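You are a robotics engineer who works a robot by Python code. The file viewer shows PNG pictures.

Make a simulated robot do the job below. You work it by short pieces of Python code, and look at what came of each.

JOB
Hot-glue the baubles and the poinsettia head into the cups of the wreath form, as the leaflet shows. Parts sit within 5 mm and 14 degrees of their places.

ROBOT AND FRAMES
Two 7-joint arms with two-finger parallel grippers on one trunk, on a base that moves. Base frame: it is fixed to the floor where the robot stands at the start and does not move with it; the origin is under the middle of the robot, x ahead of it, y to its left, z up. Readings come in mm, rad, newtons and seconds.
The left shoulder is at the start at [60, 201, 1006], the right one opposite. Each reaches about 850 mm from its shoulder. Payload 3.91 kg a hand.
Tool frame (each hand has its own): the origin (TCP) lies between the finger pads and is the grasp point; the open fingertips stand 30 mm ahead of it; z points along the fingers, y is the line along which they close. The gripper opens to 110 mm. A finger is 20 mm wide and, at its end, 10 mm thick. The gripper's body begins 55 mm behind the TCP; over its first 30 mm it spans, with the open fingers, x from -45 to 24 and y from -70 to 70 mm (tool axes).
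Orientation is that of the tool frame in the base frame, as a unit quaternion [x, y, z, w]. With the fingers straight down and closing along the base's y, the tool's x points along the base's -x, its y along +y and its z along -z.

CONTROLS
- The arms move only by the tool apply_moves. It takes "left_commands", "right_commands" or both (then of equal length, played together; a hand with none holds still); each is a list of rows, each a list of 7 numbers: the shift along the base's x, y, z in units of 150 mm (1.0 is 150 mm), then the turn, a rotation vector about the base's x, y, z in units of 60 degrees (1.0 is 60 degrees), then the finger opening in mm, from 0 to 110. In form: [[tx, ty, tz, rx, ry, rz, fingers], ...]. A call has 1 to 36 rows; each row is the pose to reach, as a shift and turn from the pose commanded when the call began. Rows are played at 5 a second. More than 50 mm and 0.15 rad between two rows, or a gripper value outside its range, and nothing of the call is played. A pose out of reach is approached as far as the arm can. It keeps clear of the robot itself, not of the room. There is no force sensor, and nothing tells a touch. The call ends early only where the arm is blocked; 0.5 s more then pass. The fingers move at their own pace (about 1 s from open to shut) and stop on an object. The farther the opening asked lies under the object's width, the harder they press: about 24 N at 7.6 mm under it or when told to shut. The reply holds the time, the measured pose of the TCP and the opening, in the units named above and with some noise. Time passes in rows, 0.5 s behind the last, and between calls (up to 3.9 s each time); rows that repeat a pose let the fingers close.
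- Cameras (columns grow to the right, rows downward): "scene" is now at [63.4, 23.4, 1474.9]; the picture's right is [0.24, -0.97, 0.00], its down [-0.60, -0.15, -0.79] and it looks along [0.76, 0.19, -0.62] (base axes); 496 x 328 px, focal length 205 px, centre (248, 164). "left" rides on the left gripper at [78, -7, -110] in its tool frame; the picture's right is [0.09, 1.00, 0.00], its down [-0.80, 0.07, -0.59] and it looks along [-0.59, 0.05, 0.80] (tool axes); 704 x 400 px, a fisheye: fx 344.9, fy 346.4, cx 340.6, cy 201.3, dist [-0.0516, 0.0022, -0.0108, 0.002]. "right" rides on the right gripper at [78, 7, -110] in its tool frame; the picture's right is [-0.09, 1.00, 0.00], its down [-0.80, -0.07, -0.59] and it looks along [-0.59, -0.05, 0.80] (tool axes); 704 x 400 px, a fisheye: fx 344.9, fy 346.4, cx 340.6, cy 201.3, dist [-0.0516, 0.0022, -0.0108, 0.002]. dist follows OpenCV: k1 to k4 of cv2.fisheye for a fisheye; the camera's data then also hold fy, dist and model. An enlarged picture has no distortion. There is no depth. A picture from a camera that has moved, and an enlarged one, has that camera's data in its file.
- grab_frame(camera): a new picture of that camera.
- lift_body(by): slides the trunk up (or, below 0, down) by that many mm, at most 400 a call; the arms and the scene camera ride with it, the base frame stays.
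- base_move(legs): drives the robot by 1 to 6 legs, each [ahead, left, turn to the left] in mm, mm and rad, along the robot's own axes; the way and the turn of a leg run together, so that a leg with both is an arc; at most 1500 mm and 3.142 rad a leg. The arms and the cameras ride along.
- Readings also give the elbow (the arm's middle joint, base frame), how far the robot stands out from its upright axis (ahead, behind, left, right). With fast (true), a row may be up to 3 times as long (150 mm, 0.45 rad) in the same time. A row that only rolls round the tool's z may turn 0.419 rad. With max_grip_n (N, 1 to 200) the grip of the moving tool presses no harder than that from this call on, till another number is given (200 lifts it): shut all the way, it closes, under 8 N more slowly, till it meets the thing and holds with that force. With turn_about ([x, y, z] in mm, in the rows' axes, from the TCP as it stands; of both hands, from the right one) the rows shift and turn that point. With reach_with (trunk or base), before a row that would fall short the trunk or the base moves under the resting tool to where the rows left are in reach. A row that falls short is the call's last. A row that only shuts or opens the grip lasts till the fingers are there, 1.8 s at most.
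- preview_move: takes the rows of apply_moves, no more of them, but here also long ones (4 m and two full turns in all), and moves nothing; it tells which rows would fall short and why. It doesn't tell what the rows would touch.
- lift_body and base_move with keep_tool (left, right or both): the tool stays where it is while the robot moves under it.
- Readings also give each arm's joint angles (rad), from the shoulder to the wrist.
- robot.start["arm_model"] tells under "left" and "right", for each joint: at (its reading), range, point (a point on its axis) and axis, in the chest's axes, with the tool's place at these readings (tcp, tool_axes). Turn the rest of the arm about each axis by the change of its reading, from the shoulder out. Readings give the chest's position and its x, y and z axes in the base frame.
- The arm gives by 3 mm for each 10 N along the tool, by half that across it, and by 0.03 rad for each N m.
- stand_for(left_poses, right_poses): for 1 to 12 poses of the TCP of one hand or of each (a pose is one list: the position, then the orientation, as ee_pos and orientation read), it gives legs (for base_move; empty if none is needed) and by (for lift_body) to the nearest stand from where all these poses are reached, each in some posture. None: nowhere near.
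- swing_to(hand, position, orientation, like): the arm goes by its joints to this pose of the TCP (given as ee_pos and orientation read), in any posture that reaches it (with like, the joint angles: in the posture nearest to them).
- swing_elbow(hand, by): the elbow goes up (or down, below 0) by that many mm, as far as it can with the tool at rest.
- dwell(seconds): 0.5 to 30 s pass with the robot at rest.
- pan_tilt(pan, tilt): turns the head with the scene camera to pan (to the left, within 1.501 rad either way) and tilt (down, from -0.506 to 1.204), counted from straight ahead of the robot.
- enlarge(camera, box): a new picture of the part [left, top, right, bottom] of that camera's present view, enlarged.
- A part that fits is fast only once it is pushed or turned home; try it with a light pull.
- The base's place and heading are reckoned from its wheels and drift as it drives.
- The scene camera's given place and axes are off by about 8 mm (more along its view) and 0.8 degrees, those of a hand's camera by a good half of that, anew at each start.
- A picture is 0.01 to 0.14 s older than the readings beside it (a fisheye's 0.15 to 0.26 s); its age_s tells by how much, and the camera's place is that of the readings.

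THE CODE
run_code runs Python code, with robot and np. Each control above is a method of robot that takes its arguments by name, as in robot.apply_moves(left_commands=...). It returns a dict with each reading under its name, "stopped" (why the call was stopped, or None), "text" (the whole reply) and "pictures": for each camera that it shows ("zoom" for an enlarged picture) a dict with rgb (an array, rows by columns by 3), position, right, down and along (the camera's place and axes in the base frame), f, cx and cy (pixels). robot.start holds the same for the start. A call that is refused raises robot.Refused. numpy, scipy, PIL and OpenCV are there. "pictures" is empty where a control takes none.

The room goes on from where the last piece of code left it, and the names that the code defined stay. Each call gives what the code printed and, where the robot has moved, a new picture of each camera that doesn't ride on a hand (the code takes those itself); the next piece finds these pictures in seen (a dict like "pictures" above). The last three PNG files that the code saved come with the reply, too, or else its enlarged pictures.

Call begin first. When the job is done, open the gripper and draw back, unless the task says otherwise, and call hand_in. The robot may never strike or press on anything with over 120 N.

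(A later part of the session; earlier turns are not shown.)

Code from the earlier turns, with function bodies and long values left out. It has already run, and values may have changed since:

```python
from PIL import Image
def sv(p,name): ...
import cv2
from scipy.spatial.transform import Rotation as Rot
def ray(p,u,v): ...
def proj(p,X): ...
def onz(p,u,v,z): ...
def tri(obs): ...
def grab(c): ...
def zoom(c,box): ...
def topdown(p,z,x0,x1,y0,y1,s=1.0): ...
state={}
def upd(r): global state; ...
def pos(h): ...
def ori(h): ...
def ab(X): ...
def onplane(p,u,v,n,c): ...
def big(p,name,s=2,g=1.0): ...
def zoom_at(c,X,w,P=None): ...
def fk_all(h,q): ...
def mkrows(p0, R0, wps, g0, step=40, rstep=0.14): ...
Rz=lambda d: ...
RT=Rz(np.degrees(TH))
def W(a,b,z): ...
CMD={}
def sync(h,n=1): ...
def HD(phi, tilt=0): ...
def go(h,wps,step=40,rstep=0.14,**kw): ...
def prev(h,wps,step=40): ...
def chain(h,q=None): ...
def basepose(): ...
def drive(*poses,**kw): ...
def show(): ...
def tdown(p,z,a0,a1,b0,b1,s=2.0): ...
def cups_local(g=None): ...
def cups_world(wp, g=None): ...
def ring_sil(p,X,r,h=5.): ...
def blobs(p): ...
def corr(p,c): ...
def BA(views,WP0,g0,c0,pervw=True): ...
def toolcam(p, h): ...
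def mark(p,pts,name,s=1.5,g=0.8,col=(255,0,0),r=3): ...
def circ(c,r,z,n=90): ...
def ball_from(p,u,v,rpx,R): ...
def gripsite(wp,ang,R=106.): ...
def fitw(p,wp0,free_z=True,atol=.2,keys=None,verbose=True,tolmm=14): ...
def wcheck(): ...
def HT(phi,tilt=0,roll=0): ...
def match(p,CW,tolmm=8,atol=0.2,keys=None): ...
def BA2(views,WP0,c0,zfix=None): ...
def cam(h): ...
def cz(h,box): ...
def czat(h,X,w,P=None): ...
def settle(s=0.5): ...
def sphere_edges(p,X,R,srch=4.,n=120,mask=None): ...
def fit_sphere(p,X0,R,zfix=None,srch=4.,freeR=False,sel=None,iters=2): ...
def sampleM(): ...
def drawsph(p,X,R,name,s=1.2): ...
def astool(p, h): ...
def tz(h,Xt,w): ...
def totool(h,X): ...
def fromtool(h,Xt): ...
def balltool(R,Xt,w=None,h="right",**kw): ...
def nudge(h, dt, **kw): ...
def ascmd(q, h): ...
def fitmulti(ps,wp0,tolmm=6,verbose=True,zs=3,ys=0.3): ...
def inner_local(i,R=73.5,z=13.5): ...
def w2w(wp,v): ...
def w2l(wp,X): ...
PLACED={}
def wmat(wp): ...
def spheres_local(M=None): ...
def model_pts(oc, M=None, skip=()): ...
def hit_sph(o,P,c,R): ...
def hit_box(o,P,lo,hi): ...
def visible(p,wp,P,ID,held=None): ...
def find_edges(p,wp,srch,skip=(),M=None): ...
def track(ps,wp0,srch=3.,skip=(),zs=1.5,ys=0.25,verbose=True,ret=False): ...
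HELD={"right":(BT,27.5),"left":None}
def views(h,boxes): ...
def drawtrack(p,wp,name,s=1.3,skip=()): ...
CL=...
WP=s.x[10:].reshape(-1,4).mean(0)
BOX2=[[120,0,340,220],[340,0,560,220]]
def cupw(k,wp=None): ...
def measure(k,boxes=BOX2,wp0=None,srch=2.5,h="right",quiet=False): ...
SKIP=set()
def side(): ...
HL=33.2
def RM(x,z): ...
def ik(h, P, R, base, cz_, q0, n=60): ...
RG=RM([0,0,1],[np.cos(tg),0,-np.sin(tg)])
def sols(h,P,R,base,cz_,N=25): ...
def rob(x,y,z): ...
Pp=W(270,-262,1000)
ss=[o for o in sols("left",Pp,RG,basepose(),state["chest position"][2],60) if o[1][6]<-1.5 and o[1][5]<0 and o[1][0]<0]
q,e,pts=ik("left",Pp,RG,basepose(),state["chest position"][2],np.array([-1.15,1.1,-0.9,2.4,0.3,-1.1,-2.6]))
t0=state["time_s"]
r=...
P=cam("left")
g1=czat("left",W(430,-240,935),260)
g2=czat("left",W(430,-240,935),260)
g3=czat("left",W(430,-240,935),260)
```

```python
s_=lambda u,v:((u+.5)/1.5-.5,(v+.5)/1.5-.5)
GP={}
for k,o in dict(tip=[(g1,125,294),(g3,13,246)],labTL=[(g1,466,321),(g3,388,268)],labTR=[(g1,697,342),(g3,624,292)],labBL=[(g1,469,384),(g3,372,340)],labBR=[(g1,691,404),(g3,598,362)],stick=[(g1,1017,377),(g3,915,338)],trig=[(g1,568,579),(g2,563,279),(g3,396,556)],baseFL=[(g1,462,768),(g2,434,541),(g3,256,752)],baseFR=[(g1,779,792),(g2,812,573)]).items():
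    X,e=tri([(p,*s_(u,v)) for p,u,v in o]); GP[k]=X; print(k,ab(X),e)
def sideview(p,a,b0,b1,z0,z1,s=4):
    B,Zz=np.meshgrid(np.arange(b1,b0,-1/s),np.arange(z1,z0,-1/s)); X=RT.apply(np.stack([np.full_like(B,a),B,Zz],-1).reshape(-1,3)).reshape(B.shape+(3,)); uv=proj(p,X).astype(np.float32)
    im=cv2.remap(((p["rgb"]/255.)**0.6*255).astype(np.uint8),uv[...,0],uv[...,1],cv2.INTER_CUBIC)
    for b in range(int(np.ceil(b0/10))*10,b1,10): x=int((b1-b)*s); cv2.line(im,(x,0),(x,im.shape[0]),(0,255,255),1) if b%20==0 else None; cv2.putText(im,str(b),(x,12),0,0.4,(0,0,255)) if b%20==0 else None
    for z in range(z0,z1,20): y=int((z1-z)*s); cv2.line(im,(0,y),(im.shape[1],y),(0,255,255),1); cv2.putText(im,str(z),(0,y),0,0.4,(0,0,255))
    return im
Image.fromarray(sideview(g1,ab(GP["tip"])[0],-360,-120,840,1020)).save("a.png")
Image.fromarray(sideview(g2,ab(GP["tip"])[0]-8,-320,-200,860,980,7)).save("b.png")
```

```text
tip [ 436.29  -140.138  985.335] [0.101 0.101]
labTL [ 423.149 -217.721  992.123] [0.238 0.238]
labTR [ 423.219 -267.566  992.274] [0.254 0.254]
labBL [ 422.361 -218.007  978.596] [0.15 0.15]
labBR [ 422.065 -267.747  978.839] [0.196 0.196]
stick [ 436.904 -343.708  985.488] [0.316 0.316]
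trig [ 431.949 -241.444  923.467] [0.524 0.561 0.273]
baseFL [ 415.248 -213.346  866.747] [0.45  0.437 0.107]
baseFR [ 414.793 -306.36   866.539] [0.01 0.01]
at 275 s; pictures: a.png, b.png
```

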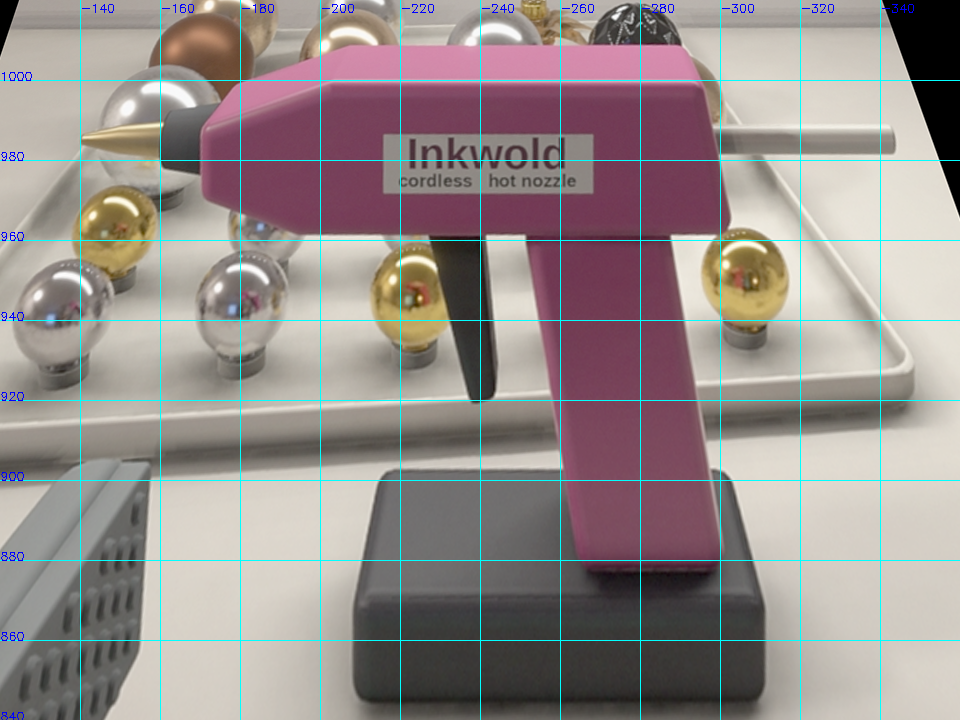

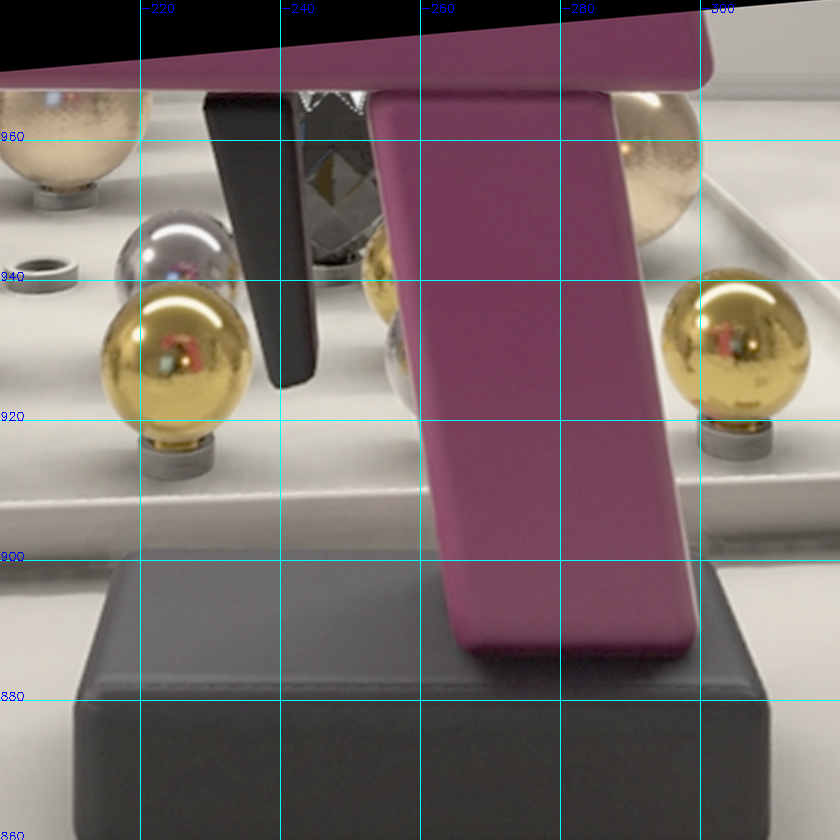

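```python
rk=np.radians(9.5); RGG=RM([0,np.sin(rk),np.cos(rk)],[1,0,0])
go("left",[(W(330,-262.3,945),RGG,80)]); show()
go("left",[(W(390,-262.3,944),None)],step=15); settle(); a1=grab("left")
go("left",[(W(429,-262.3,944),None)],step=10); settle(); show(); print(ab(pos("left")-CMD["left"][0]))
a2=grab("left"); big(a1,"a.png",1.3,0.6); big(a2,"b.png",1.3,0.6)
upd(robot.pan_tilt(pan=0.2,tilt=0.7)); big(zoom_at("scene",W(430,-250,940),83),"c.png",1.8,0.6)
```

```text
left sh,el,wr,tcp [(-140, -186, 1033), (44, -404, 1213), (125, -264, 946), (330, -264, 947)] q [-0.963, 1.285, -0.89, 2.218, 0.421, -1.309, -2.499] grip 79.8
right sh,el,wr,tcp [(-141, -589, 1032), (-211, -762, 1314), (58, -606, 1325), (58, -606, 1120)] q [-0.757, -0.288, -0.271, 1.988, -0.382, 1.607, 0.539] grip 62.5
base [-205.969 -387.431   -0.193] chest z 1032.9 t 276.2
left sh,el,wr,tcp [(-142, -185, 1033), (79, -380, 1195), (222, -263, 943), (427, -262, 943)] q [-0.82, 1.314, -0.93, 1.88, 0.346, -1.096, -2.543] grip 79.8
right sh,el,wr,tcp [(-143, -588, 1032), (-213, -761, 1313), (56, -606, 1324), (56, -606, 1119)] q [-0.757, -0.29, -0.271, 1.991, -0.384, 1.606, 0.539] grip 62.5
base [-205.969 -387.431   -0.193] chest z 1032.5 t 280.0
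[ 0.819  0.715 -0.8  ]
at 281 s; pictures: scene, a.png, b.png, c.png
```

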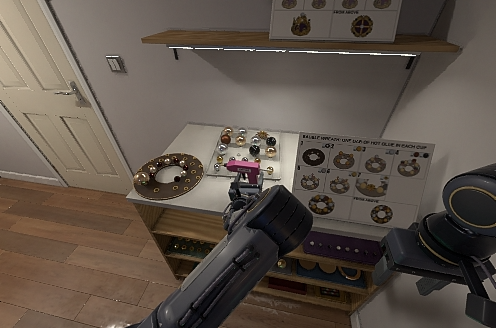

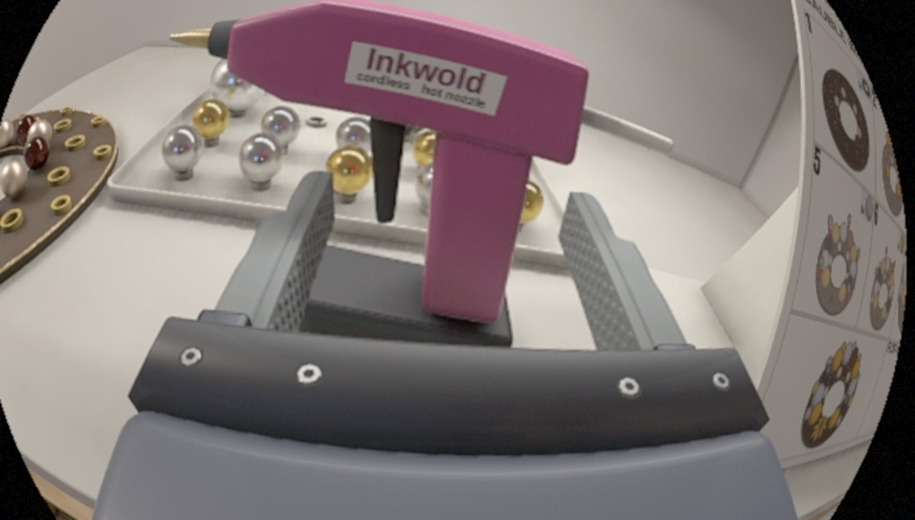

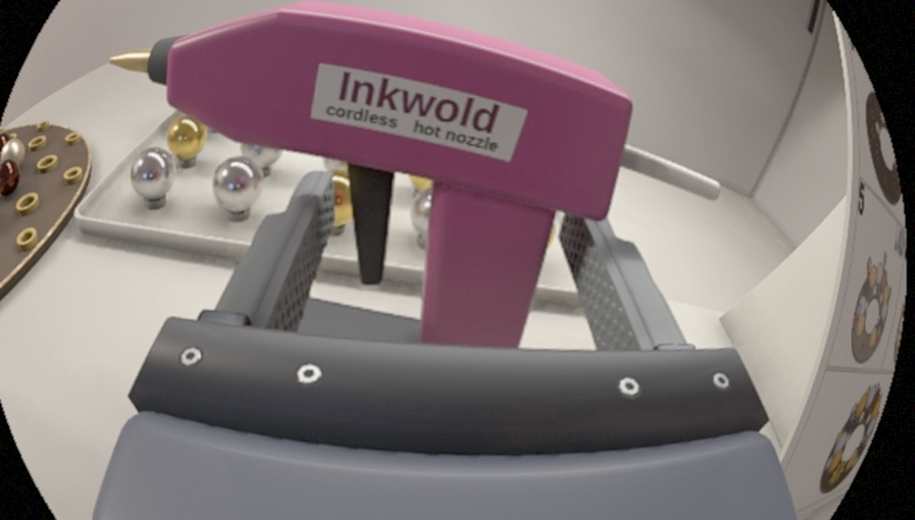

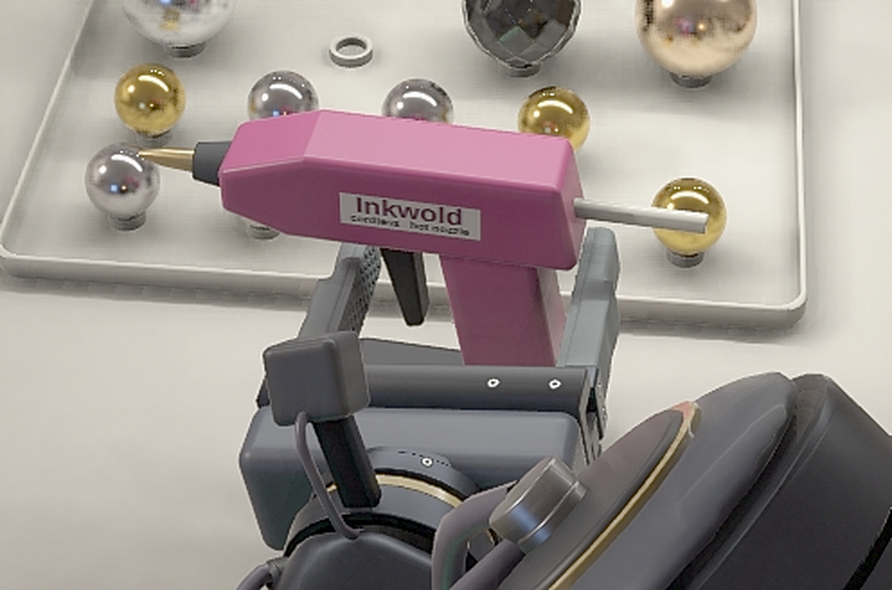

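```python
go("left",[(None,None,66,3)]); settle(); gw=state["left_grip_width"]; print(gw)
zr=zoom("left",[220,50,490,320]); Zt=astool(zr,"left")
mark(Zt,[[x,y*(gw/2+0.9),z] for x in (10,-10) for y in (1,-1) for z in (29,)],"a.png",1.5,0.6)
GUN0=dict(GP); GUNpose=(CMD["left"][0].copy(),CMD["left"][1]); print({k:totool("left",v).round(1) for k,v in GP.items()})
```

```text
65.8
{'tip': array([  60.9, -113.7,    7.3]), 'labTL': array([ 54.8, -36. ,  -5.9]), 'labTR': array([46.7, 13.2, -5.8]), 'labBL': array([ 41.4, -38. ,  -6.6]), 'labBR': array([33.5, 11.1, -6.9]), 'stick': array([27.5, 87.1,  7.9]), 'trig': array([-16.8, -24. ,   2.9]), 'baseFL': array([-68.1, -61. , -13.8]), 'baseFR': array([-83.7,  30.7, -14.2])}
at 283 s; pictures: scene, a.png
```

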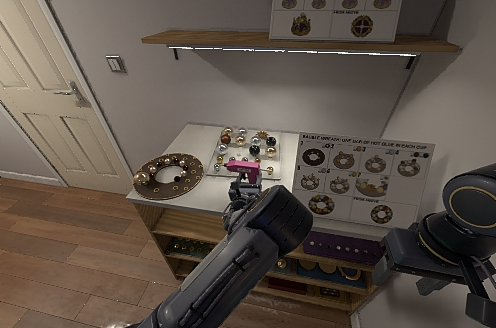

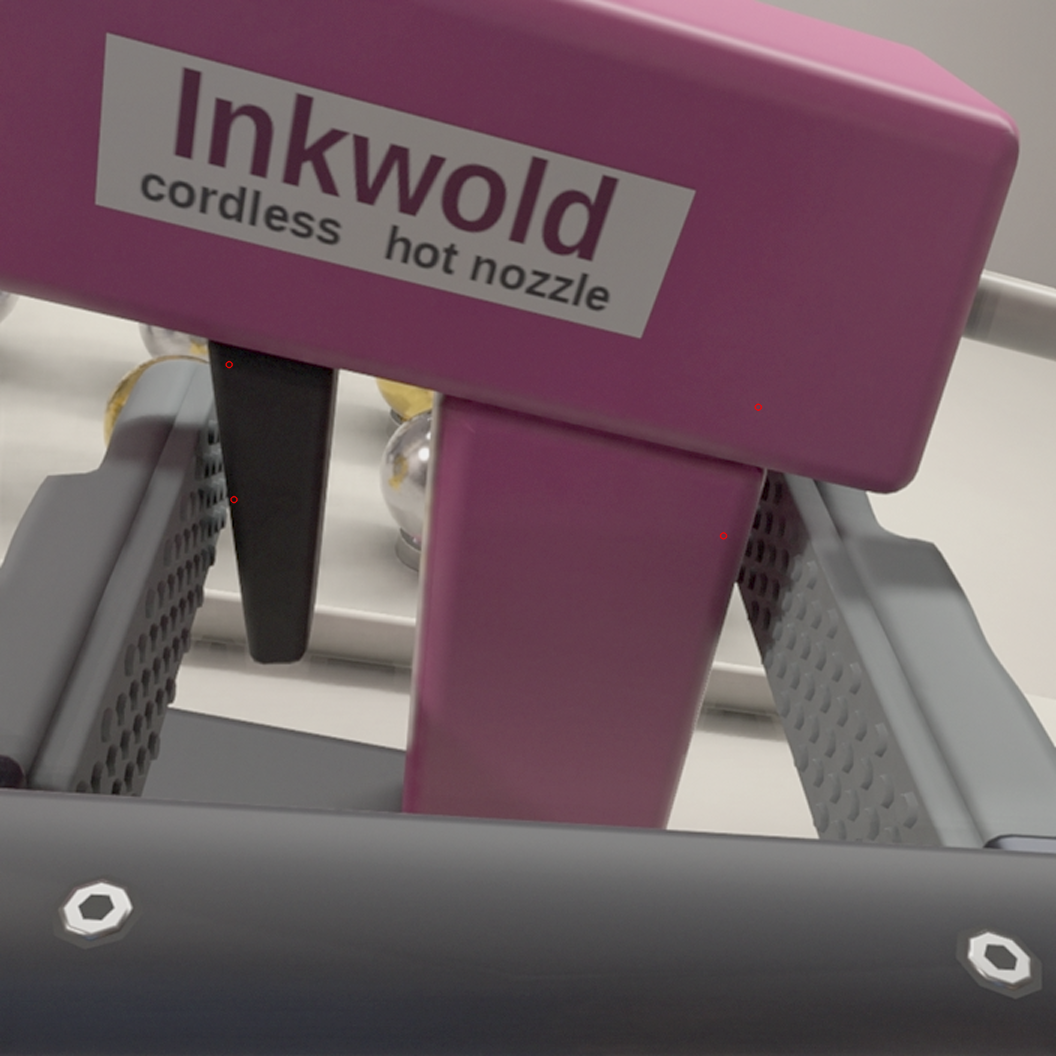

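```python
for n,(u,v),zz in [("trig top",(213,365),2),("trig mid",(232,520),2),("trig low",(250,650),2),("hrear top",(760,490),-3),("hrear low",(680,790),-3)]:
    print(n,onplane(Zt,*s_(u,v),[0,0,1],zz))
print("pad L",onplane(Zt,*s_(213,362),[0,0,1],29), "padL edge",onplane(Zt,*s_(63,790),[1,0,0],10),"padR edge",onplane(Zt,*s_(945,845),[1,0,0],10),onplane(Zt,*s_(782,475),[1,0,0],10))
```

```text
trig top [ 23.163 -30.651   2.   ]
trig mid [  4.701 -29.332   2.   ]
trig low [-13.738 -27.767   2.   ]
hrear top [16.52  25.768 -3.   ]
hrear low [-27.768  26.453  -3.   ]
pad L [ 10.117 -35.747  29.   ] padL edge [ 10.    -34.632 -43.887] padR edge [ 10.     33.528 -44.12 ] [10.    33.12  11.899]
at 283 s; pictures: none, as the robot has not moved
```

```python
nudge("left",[0,-1.3,0]); 
def gl(w,n=3,**kw):
    go("left",[(None,None,w,n)],**kw); settle(); return state["left_grip_width"]
print(gl(59)); t0_=astool(zoom("left",[220,50,490,320]),"left")
print(gl(53.5)); t1_=astool(zoom("left",[220,50,490,320]),"left"); settle(2); print(state["left_grip_width"])
Image.fromarray(np.hstack([(((p["rgb"]/255.)**0.6)*255).astype(np.uint8) for p in (t0_,t1_)])).save("a.png")
big(grab("left"),"b.png",1.3,0.6)
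```

```text
59.4
56.7
56.5
at 289 s; pictures: scene, a.png, b.png
```

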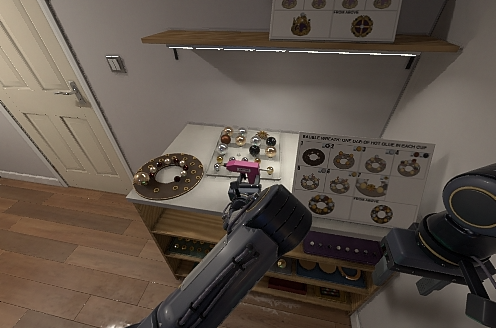

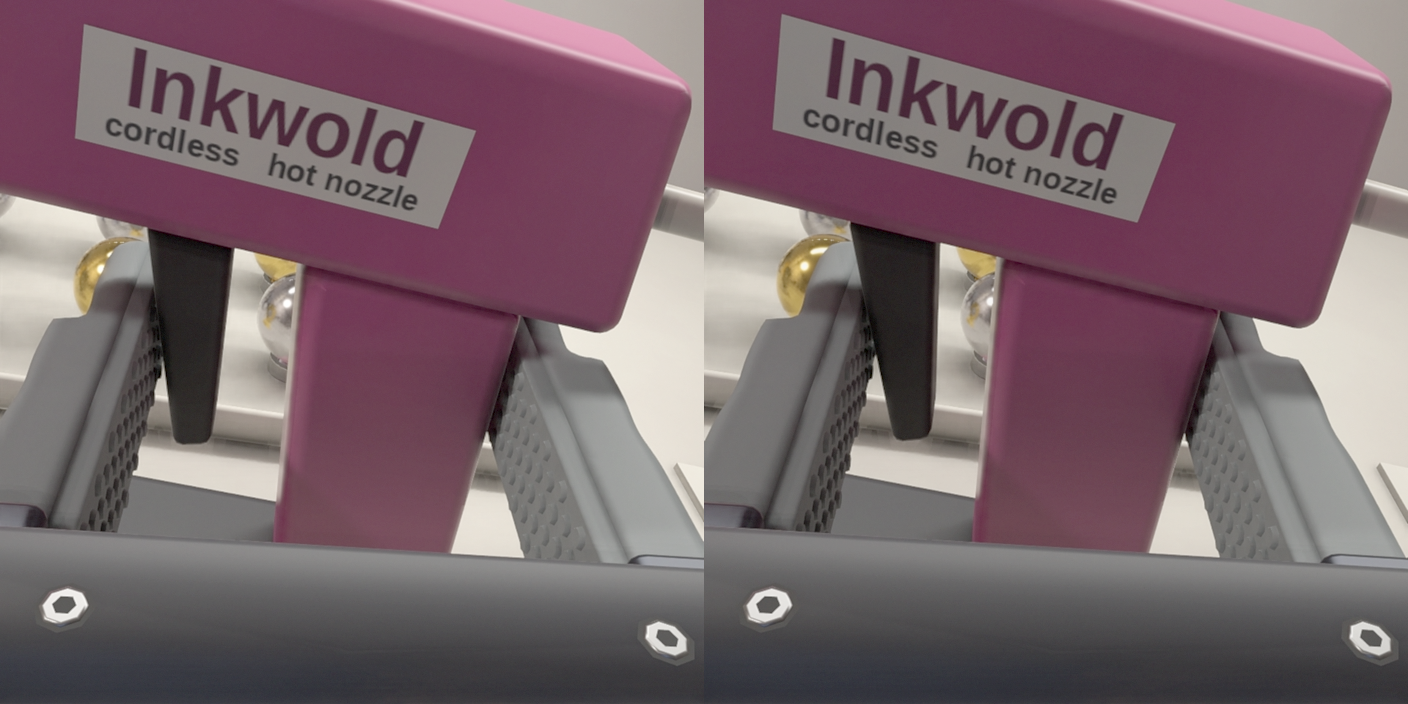

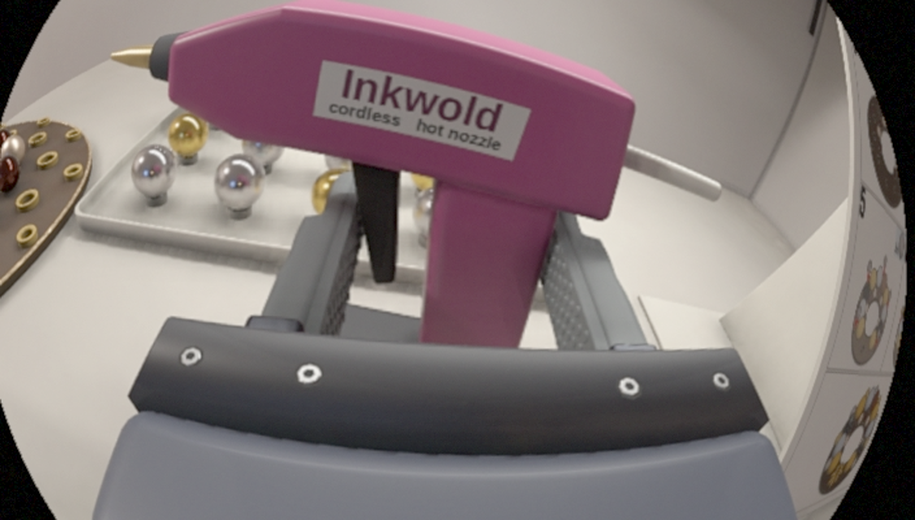

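```python
print(gl(58)); print(gl(54.2)); HOLD=54.2
def gunshot(): return astool(zoom("left",[60,0,460,400]),"left")
t0_=gunshot()
go("left",[(CMD["left"][0]+[0,0,6],None,None,3)]); settle(); print(ab(pos("left")-CMD["left"][0]),state["left_grip_width"])
go("left",[(CMD["left"][0]+[0,0,20],None)],step=5); settle(2); print(ab(pos("left")-CMD["left"][0]),state["left_grip_width"],(ori("left")*CMD["left"][1].inv()).as_rotvec())
t1_=gunshot()
Image.fromarray(np.hstack([(((p["rgb"]/255.)**0.6)*255).astype(np.uint8) for p in (t0_,t1_)])).save("a.png")
```

```text
57.9
56.6
[0.304 0.526 0.115] 56.5
[-0.191 -0.366  1.415] 56.5 [-0.003 -0.     0.004]
at 297 s; pictures: scene, a.png
```

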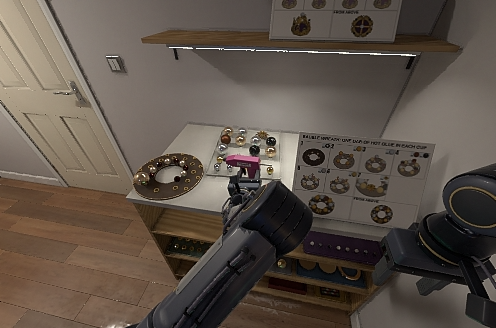

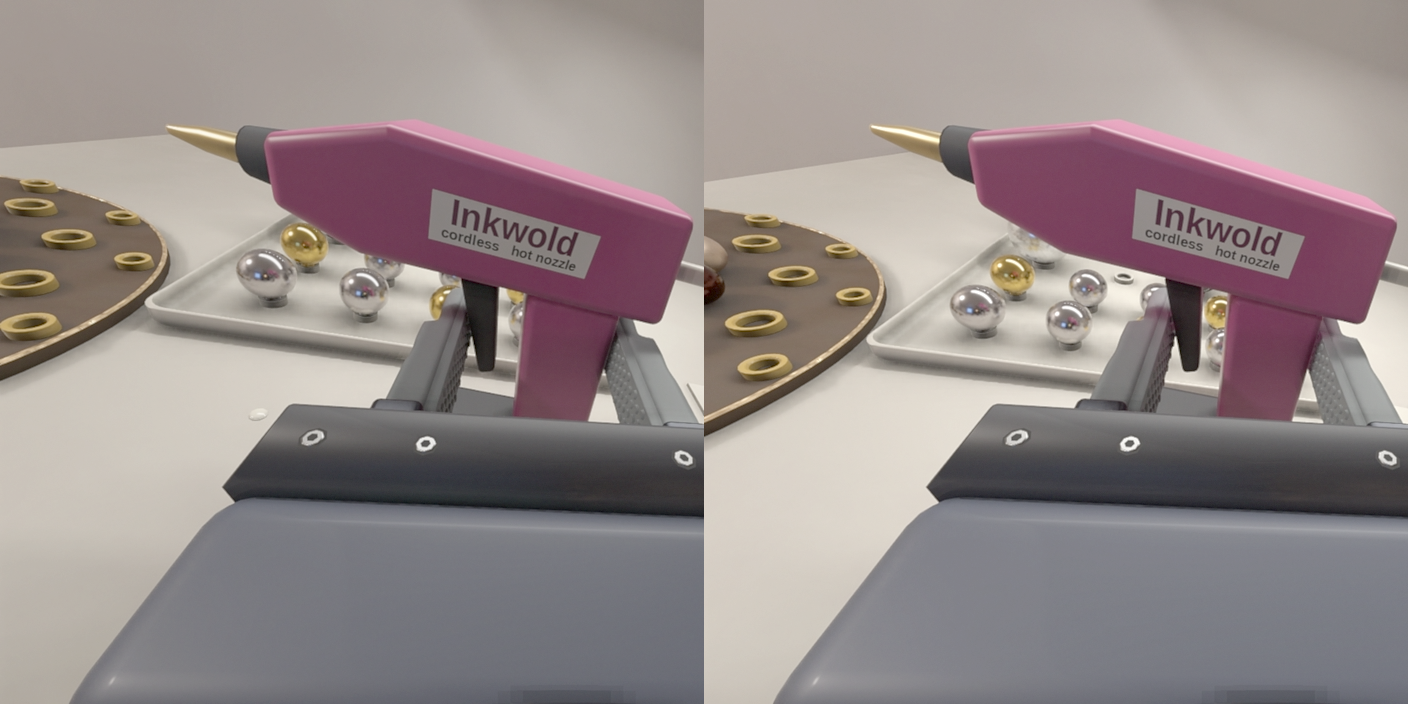

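```python
S=grab("scene"); d1=zoom_at("scene",W(436,-150,900),83,S); settle(8); d2=zoom_at("scene",W(436,-150,900),83,S)
Image.fromarray(np.hstack([d1["rgb"],d2["rgb"]])).resize((1488,492),Image.LANCZOS).save("a.png")
Zn=astool(zoom("left",[60,10,180,130]),"left"); big(Zn,"b.png",1.0,0.7); print(state["left_grip_width"])
im=t0_["rgb"][380:450,220:300]; Image.fromarray(im).resize((640,560),Image.LANCZOS).save("c.png")
q=dict(t0_); R0=GUNpose[1]; q["position"]=R0.apply(q["position"])+GUNpose[0]
for k in ["right","down","along"]: q[k]=R0.apply(q[k])
print(ab(onz(q,258,414,861)),np.linalg.norm(onz(q,248,414,861)-onz(q,268,414,861)))
```

```text
56.5
[ 441.237 -136.827  861.   ] 8.410818035792664
at 305 s; pictures: scene, a.png, b.png, c.png
```

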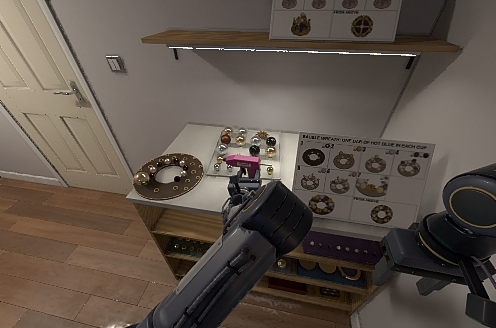

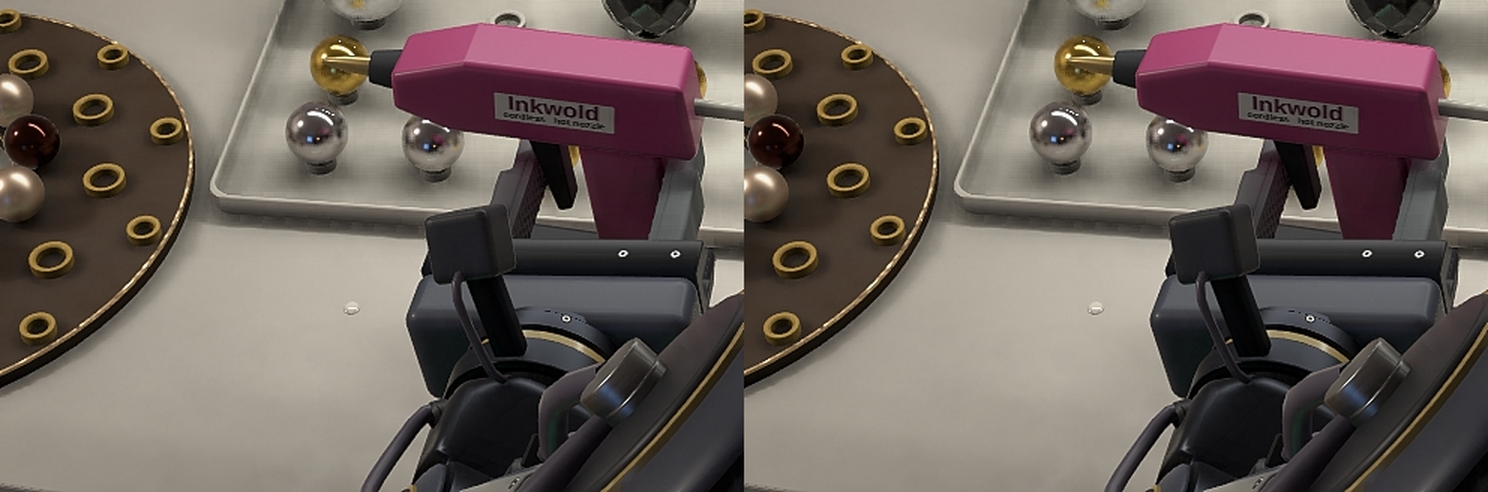

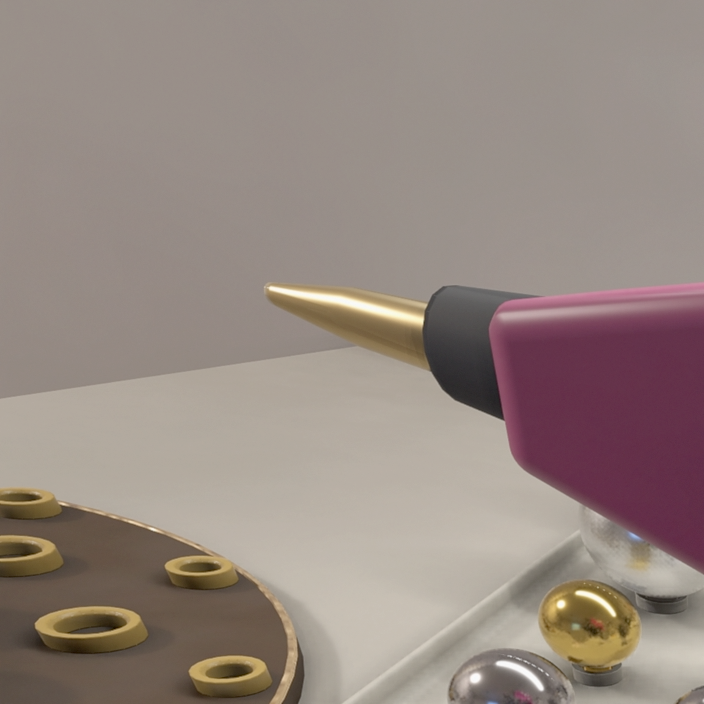

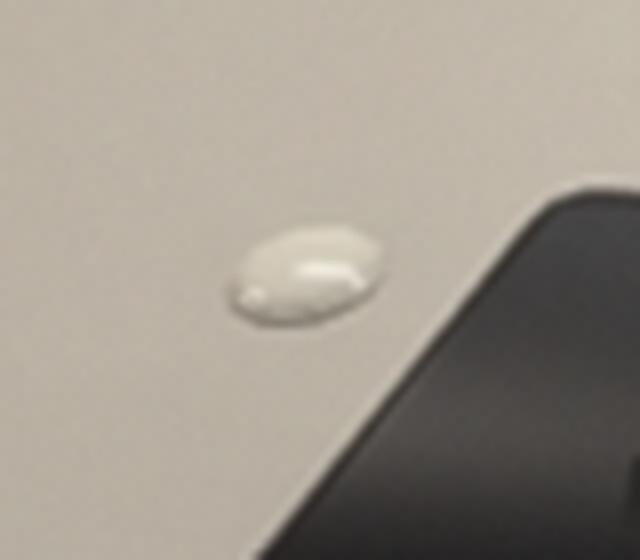

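```python
tn=astool(zoom("left",[220,50,490,320]),"left")
old=np.array(Image.open("a.png")) if False else None
Image.fromarray((((tn["rgb"]/255.)**0.6)*255).astype(np.uint8)).save("a.png")
def trig(p=None):
    p=p or astool(zoom("left",[220,50,490,320]),"left"); g=p["rgb"].astype(float); out=[]
    for row in (380,410):
        ln=g[row-2:row+3].mean(0); dark=np.where((ln.max(1)<45)&(np.arange(704)>150)&(np.arange(704)<330))[0]
        pink=np.where((ln[:,0]>1.7*ln[:,1])&(ln[:,0]>35)&(np.arange(704)>230))[0]
        out.append((dark.min() if len(dark) else -1,dark.max() if len(dark) else -1,pink.min(),pink.max()))
    return out
print(trig(tn))
import glob,os
print(sorted(glob.glob("*zoom*"),key=os.path.getmtime)[-14:])
```

```text
[(np.int64(151), np.int64(279), np.int64(287), np.int64(495)), (np.int64(151), np.int64(227), np.int64(285), np.int64(489))]
[]
at 305 s; pictures: a.png
```

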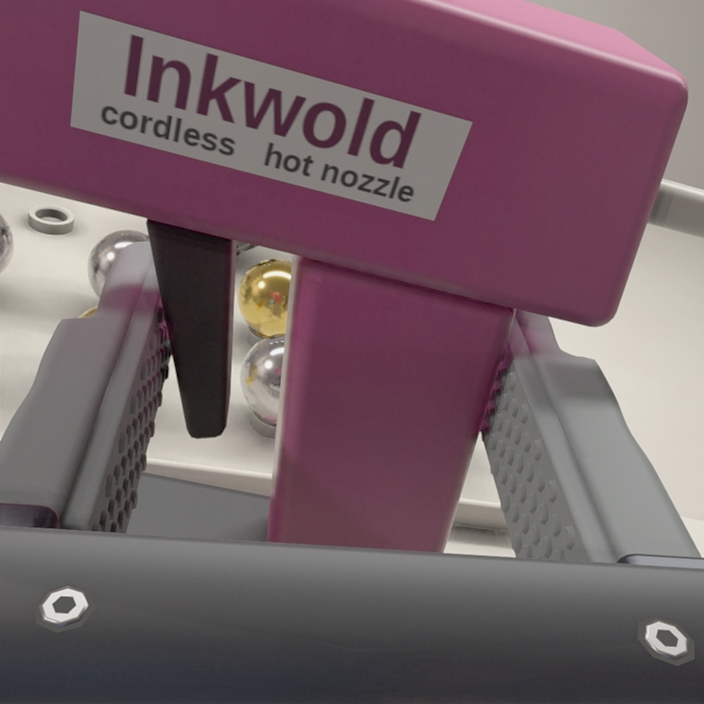

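```python
TIP=np.array([61.,-113.,7.3]); NZ=np.array([np.sin(rk),-np.cos(rk),0]); UG=np.array([np.cos(rk),np.sin(rk),0])
def Rglue(psi,tau=0,lean=0):
    # psi: heading of tool z, tau: tool z dips, lean: extra roll about tool z (0 = nozzle down, -90 = upright)
    base=RM([0,1,0],[1,0,0])*Rot.from_euler("z",np.degrees(rk),degrees=True).inv()
    return RT*Rz(psi)*Rot.from_euler("y",tau,degrees=True)*Rot.from_euler("x",-lean,degrees=True)*RT.inv()*base
print(RT.inv().apply(Rglue(0).apply(NZ)),RT.inv().apply(Rglue(0,0,-90).apply(NZ)),RT.inv().apply(Rglue(0,0,90).apply(NZ)),(Rglue(0,0,-90)*RGG.inv()).magnitude())
```

```text
[ 0.  0. -1.] [ 0.  1. -0.] [ 0. -1. -0.] 2.8031757299712627e-16
at 305 s; pictures: none, as the robot has not moved
```

```python
def tipw(): return CMD["left"][0]+CMD["left"][1].apply(TIP)
def tpose(tip,R): return (np.array(tip)-R.apply(TIP),R)
tip0=tipw(); print(ab(tip0)); g0=gunshot()
wps=[tpose(tip0,Rglue(0,0,l)) for l in np.linspace(-90,0,19)[1:]]
print(prev("left",wps)["text"])
go("left",wps); settle(3); show(); print(ab(pos("left")-CMD["left"][0]),(ori("left")*CMD["left"][1].inv()).as_rotvec())
g1_=gunshot(); Image.fromarray(np.hstack([(((p["rgb"]/255.)**0.6)*255).astype(np.uint8) for p in (g0,g1_)])).save("a.png")
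big(grab("left"),"b.png",1.3,0.7); big(zoom_at("scene",W(436,-150,930),100),"c.png",1.8,0.8)
```

```text
[ 436.3   -139.5   1011.298]
every row is in reach
left sh,el,wr,tcp [(-141, -185, 1032), (-8, -159, 1341), (222, -182, 1133), (427, -182, 1132)] q [-0.548, 0.48, -0.585, 1.902, 0.026, -0.735, -1.517] grip 56.0
right sh,el,wr,tcp [(-142, -587, 1031), (-212, -760, 1313), (57, -605, 1324), (57, -605, 1119)] q [-0.757, -0.288, -0.269, 1.988, -0.382, 1.609, 0.539] grip 62.5
base [-205.969 -387.431   -0.193] chest z 1031.9 t 312.8
[ 0.522  0.711 -0.217] [-0.001  0.003 -0.001]
at 313 s; pictures: scene, a.png, b.png, c.png
```

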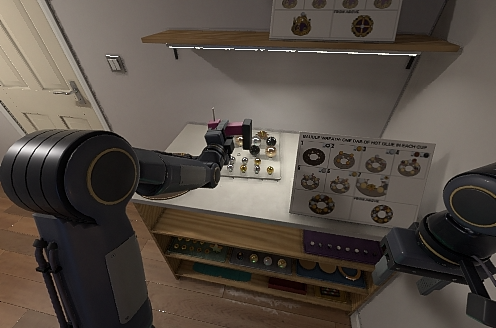

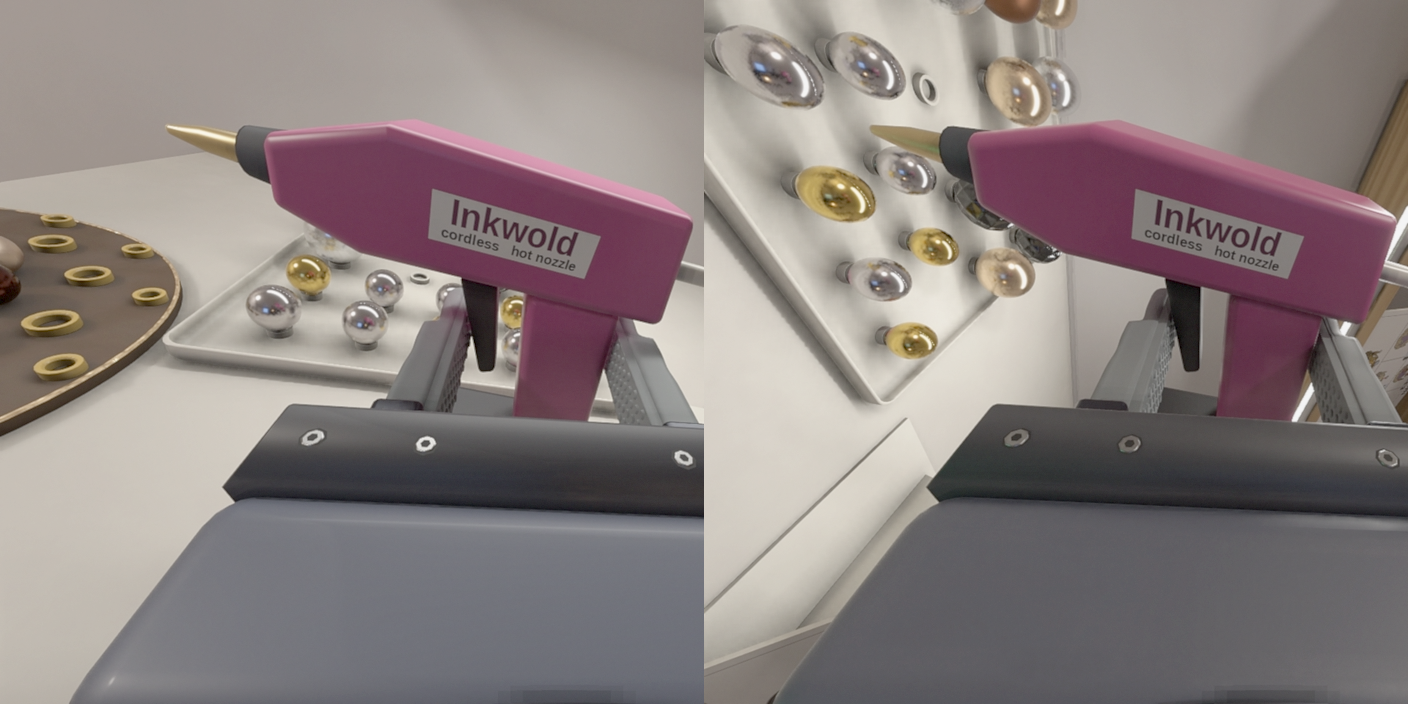

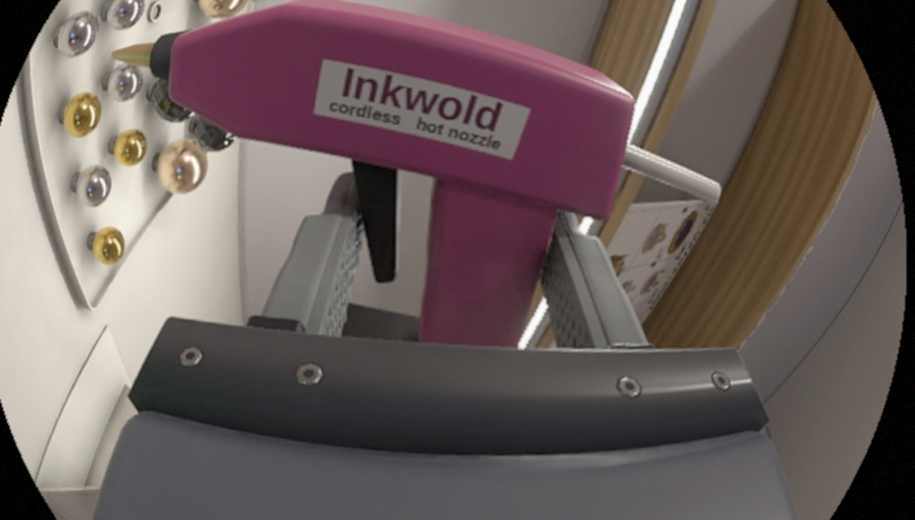

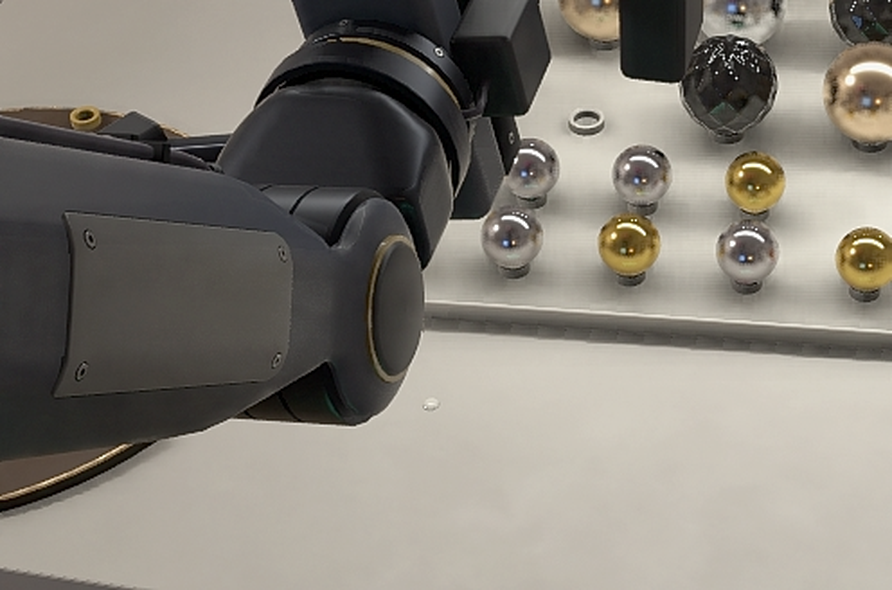

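```python
upd(robot.lift_body(by=100)); sync("left"); sync("right")
drive((-200,15,30),(10,15,30)); show()
upd(robot.pan_tilt(pan=-0.45,tilt=0.95))
for psi in [0,-20,-40,-60]:
    for k in ["L0","S1","S4","S7","P"]:
        P_,R_=tpose(cupw(k)+[0,0,12],Rglue(psi,15)); q,e,pts=ik("left",P_,R_,basepose(),1133,np.array([-0.3,0.7,-0.1,1.9,0,-0.7,-1.5])); print(psi,k,q.round(2),round(e,1),pts[1],pts[2])
```

```text
base [15.504 21.992 30.288]
left sh,el,wr,tcp [(-34, 224, 1133), (66, 315, 1443), (278, 410, 1234), (455, 513, 1233)] q [-0.539, 0.478, -0.574, 1.904, 0.028, -0.737, -1.522] grip 56.0
right sh,el,wr,tcp [(166, -123, 1133), (193, -308, 1414), (348, -38, 1425), (348, -38, 1220)] q [-0.759, -0.29, -0.271, 1.99, -0.384, 1.607, 0.539] grip 62.5
base [15.504 21.992 30.288] chest z 1133.4 t 320.9
0 L0 [-0.71  1.06  0.01  2.28  0.28 -1.34 -1.68] 0.0 [ 220.  231. 1356.] [ 213.  148. 1055.]
0 S1 [-0.51  1.01 -0.07  2.07  0.03 -1.08 -1.67] 0.0 [ 216.  291. 1349.] [ 289.  218. 1055.]
0 S4 [-0.8   1.32 -0.07  1.38  0.47 -0.72 -1.88] 0.0 [ 259.  173. 1292.] [ 439.   79. 1055.]
0 S7 [-1.07  1.31  0.18  1.64  0.8  -1.13 -2.02] 0.0 [ 222.   98. 1313.] [ 292.  -63. 1055.]
0 P [-0.93  1.13  0.1   2.26  0.56 -1.4  -1.68] 0.0 [ 213.  161. 1354.] [ 188.   76. 1055.]
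-20 L0 [-0.46  0.99  0.    2.33 -0.29 -1.22 -1.72] 0.0 [ 210.  306. 1352.] [ 210.  210. 1055.]
-20 S1 [-0.28  0.95 -0.02  2.06 -0.57 -0.95 -1.56] 0.0 [ 195.  355. 1344.] [ 285.  280. 1055.]
-20 S4 [-0.61  1.26  0.03  1.46 -0.21 -0.63 -1.59] 0.0 [ 262.  240. 1295.] [ 435.  141. 1055.]
-20 S7 [-1.    1.23  0.1   1.81  0.32 -0.98 -1.8 ] 0.0 [ 222.  128. 1331.] [ 288.   -2. 1055.]
-20 P [-0.72  1.08  0.07  2.36  0.01 -1.34 -1.73] 0.0 [ 223.  227. 1351.] [ 184.  138. 1055.]
-40 L0 [-0.24  0.92  0.    2.26 -0.91 -1.   -1.58] 0.0 [ 185.  366. 1348.] [ 227.  269. 1055.]
-40 S1 [-0.24  0.94 -0.15  1.95 -1.2  -0.97 -1.2 ] 0.0 [ 189.  366. 1344.] [ 303.  339. 1055.]
-40 S4 [-0.5   1.24 -0.    1.41 -1.02 -0.65 -1.04] 0.0 [ 261.  274. 1290.] [ 453.  200. 1055.]
-40 S7 [-0.78  1.19  0.14  1.87 -0.26 -0.86 -1.67] 0.0 [ 240.  194. 1328.] [ 306.   58. 1055.]
-40 P [-0.44  1.01  0.07  2.35 -0.58 -1.12 -1.75] 0.0 [ 214.  310. 1345.] [ 202.  198. 1055.]
-60 L0 [-0.31  0.91 -0.22  2.1  -1.48 -1.11 -1.22] 0.0 [ 188.  348. 1356.] [ 264.  319. 1055.]
-60 S1 [-0.35  1.01 -0.41  1.75 -1.59 -1.28 -0.93] 0.0 [ 213.  335. 1335.] [ 340.  389. 1055.]
-60 S4 [-0.53  1.3  -0.21  1.23 -1.5  -0.99 -0.61] 0.0 [ 269.  260. 1276.] [ 489.  250. 1055.]
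-60 S7 [-0.61  1.18  0.17  1.81 -0.95 -0.74 -1.35] 0.0 [ 248.  249. 1317.] [ 343.  108. 1055.]
-60 P [-0.33  0.95 -0.    2.24 -1.22 -0.97 -1.45] 0.0 [ 197.  342. 1349.] [ 239.  247. 1055.]
at 322 s; pictures: scene
```

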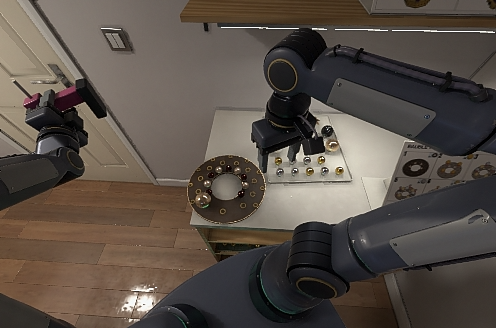

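```python
PARK=tpose(W(400,520,1020),Rglue(-30,15))
go("left",[PARK],step=25); 
def prep(p):
    if "_g" not in p: p["_g"]=dict(p,rgb=(np.sqrt(p["rgb"]/255.)*255*1.25).astype(np.float32))
    return p["_g"]
_fs=fit_sphere
def fit_sphere2(p,*a,**k): return _fs(prep(p),*a,**k)
def balltool(R,Xt,w=None,h="right",**kw):
    Zt,Zw=tz(h,Xt,w or (190 if R>20 else 118)); X,_,q=fit_sphere2(Zt,Xt,R,freeR=True,**kw); return X,q,Zt
def locate(tol=12):
    global WP
    go("right",[(W(WP[0]-20,WP[1]-20,1075),HD(30))]); 
    ps=views("right",[None]); w=fitmulti(ps,WP,tolmm=tol,ys=3,verbose=False); 
    ps=views("right",BOX2); WP=track(ps,np.r_[w[:2],870.3,w[3]],srch=3,ys=1.5,skip=SKIP); return ps
PLACED["L0"]=(CL["L0"]+[0,0,HL],-27.5)
ps=locate(); drawtrack(ps[0],WP,"a.png",1.0); del PLACED["L0"]
def pick(Xw,R,phi,xt=0.,zt=20.,op=None,F=12,above=55,zknown=True):
    op=op or 2*R+12; Rh=HD(phi); want=np.array([xt,0,zt]); HELD["right"]=None; Xw=np.array(Xw,float)
    cur=CMD["right"][0]; zsafe=max(1010,cur[2])
    top=Xw-Rh.apply(want)+[0,0,above]
    wps=([] if cur[2]>=1005 else [(np.r_[cur[:2],1010],None)])+[(np.r_[top[:2],max(1010,top[2])],Rh,op),(top,None)]
    if not go("right",wps): return None
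    X,q,Zt=balltool(R,totool("right",Xw),w=150 if R>20 else 90,srch=7)
    if zknown:
        o=Zt["position"]; s=(totool("right",Xw)[2]-o[2])/(X[2]-o[2]); Xs=o+(X-o)*s
    else: Xs=X
    print(" hover",ab(fromtool("right",X)),ab(fromtool("right",Xs)),round(q,2))
    if q<0.5 or np.linalg.norm(Xs-totool("right",Xw))>9: drawsph(Zt,X,R,"err.png"); print("BAD FIT"); return None
    Xw=fromtool("right",Xs); go("right",[(Xw-Rh.apply(want)+[0,0,12],None),(Xw-Rh.apply(want),None,None,2)],step=25)
    for it in range(3):
        X,q,Zt=balltool(R,want,srch=3); o=Zt["position"]; Xs=o+(X-o)*(zt-o[2])/(X[2]-o[2]); d=Xs-want; print(" at",X,d[:2],round(q,2))
        if abs(d[1])<0.6 and abs(d[0])<1.0: break
        nudge("right",[d[0],d[1],0])
    go("right",[(None,None,2*R+4,2)],max_grip_n=F); go("right",[(None,None,2*R-10,4)]); gw=state["right_grip_width"]
    go("right",[(CMD["right"][0]+[0,0,10],None,None,3),(np.r_[CMD["right"][0][:2],1010],None)],step=30)
    X,q,Zt=balltool(R,want); HELD["right"]=(X,R); print(" held",X,round(q,2),gw,state["right_grip_width"])
    return Zt
Zt=pick(cupw("L0")+[0,0,HL],27.5,49.5,zt=21); drawsph(Zt,HELD["right"][0],27.5,"b.png",1.0); show()
```

```text
track [468.629 123.473 870.381   0.847] n 655/705 rms 1.01
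 hover [383.875 193.529 902.725] [383.638 193.282 903.581] 0.85
 at [ 0.041  0.364 21.293] [0.208 0.373] 0.89
 held [ 0.882 -0.08  20.432] 0.97 54.6 54.6
left sh,el,wr,tcp [(-34, 226, 1131), (68, 403, 1400), (228, 570, 1191), (400, 472, 1138)] q [0.019, 0.553, -0.422, 1.669, -1.751, -1.213, -0.531] grip 56.4
right sh,el,wr,tcp [(167, -121, 1132), (290, -15, 1428), (383, 192, 1215), (383, 192, 1010)] q [-0.684, 0.654, -0.258, 1.855, -0.211, 0.819, 0.284] grip 54.6
base [15.363 21.98  30.288] chest z 1131.8 t 333.5
at 333 s; pictures: scene, a.png, b.png
```

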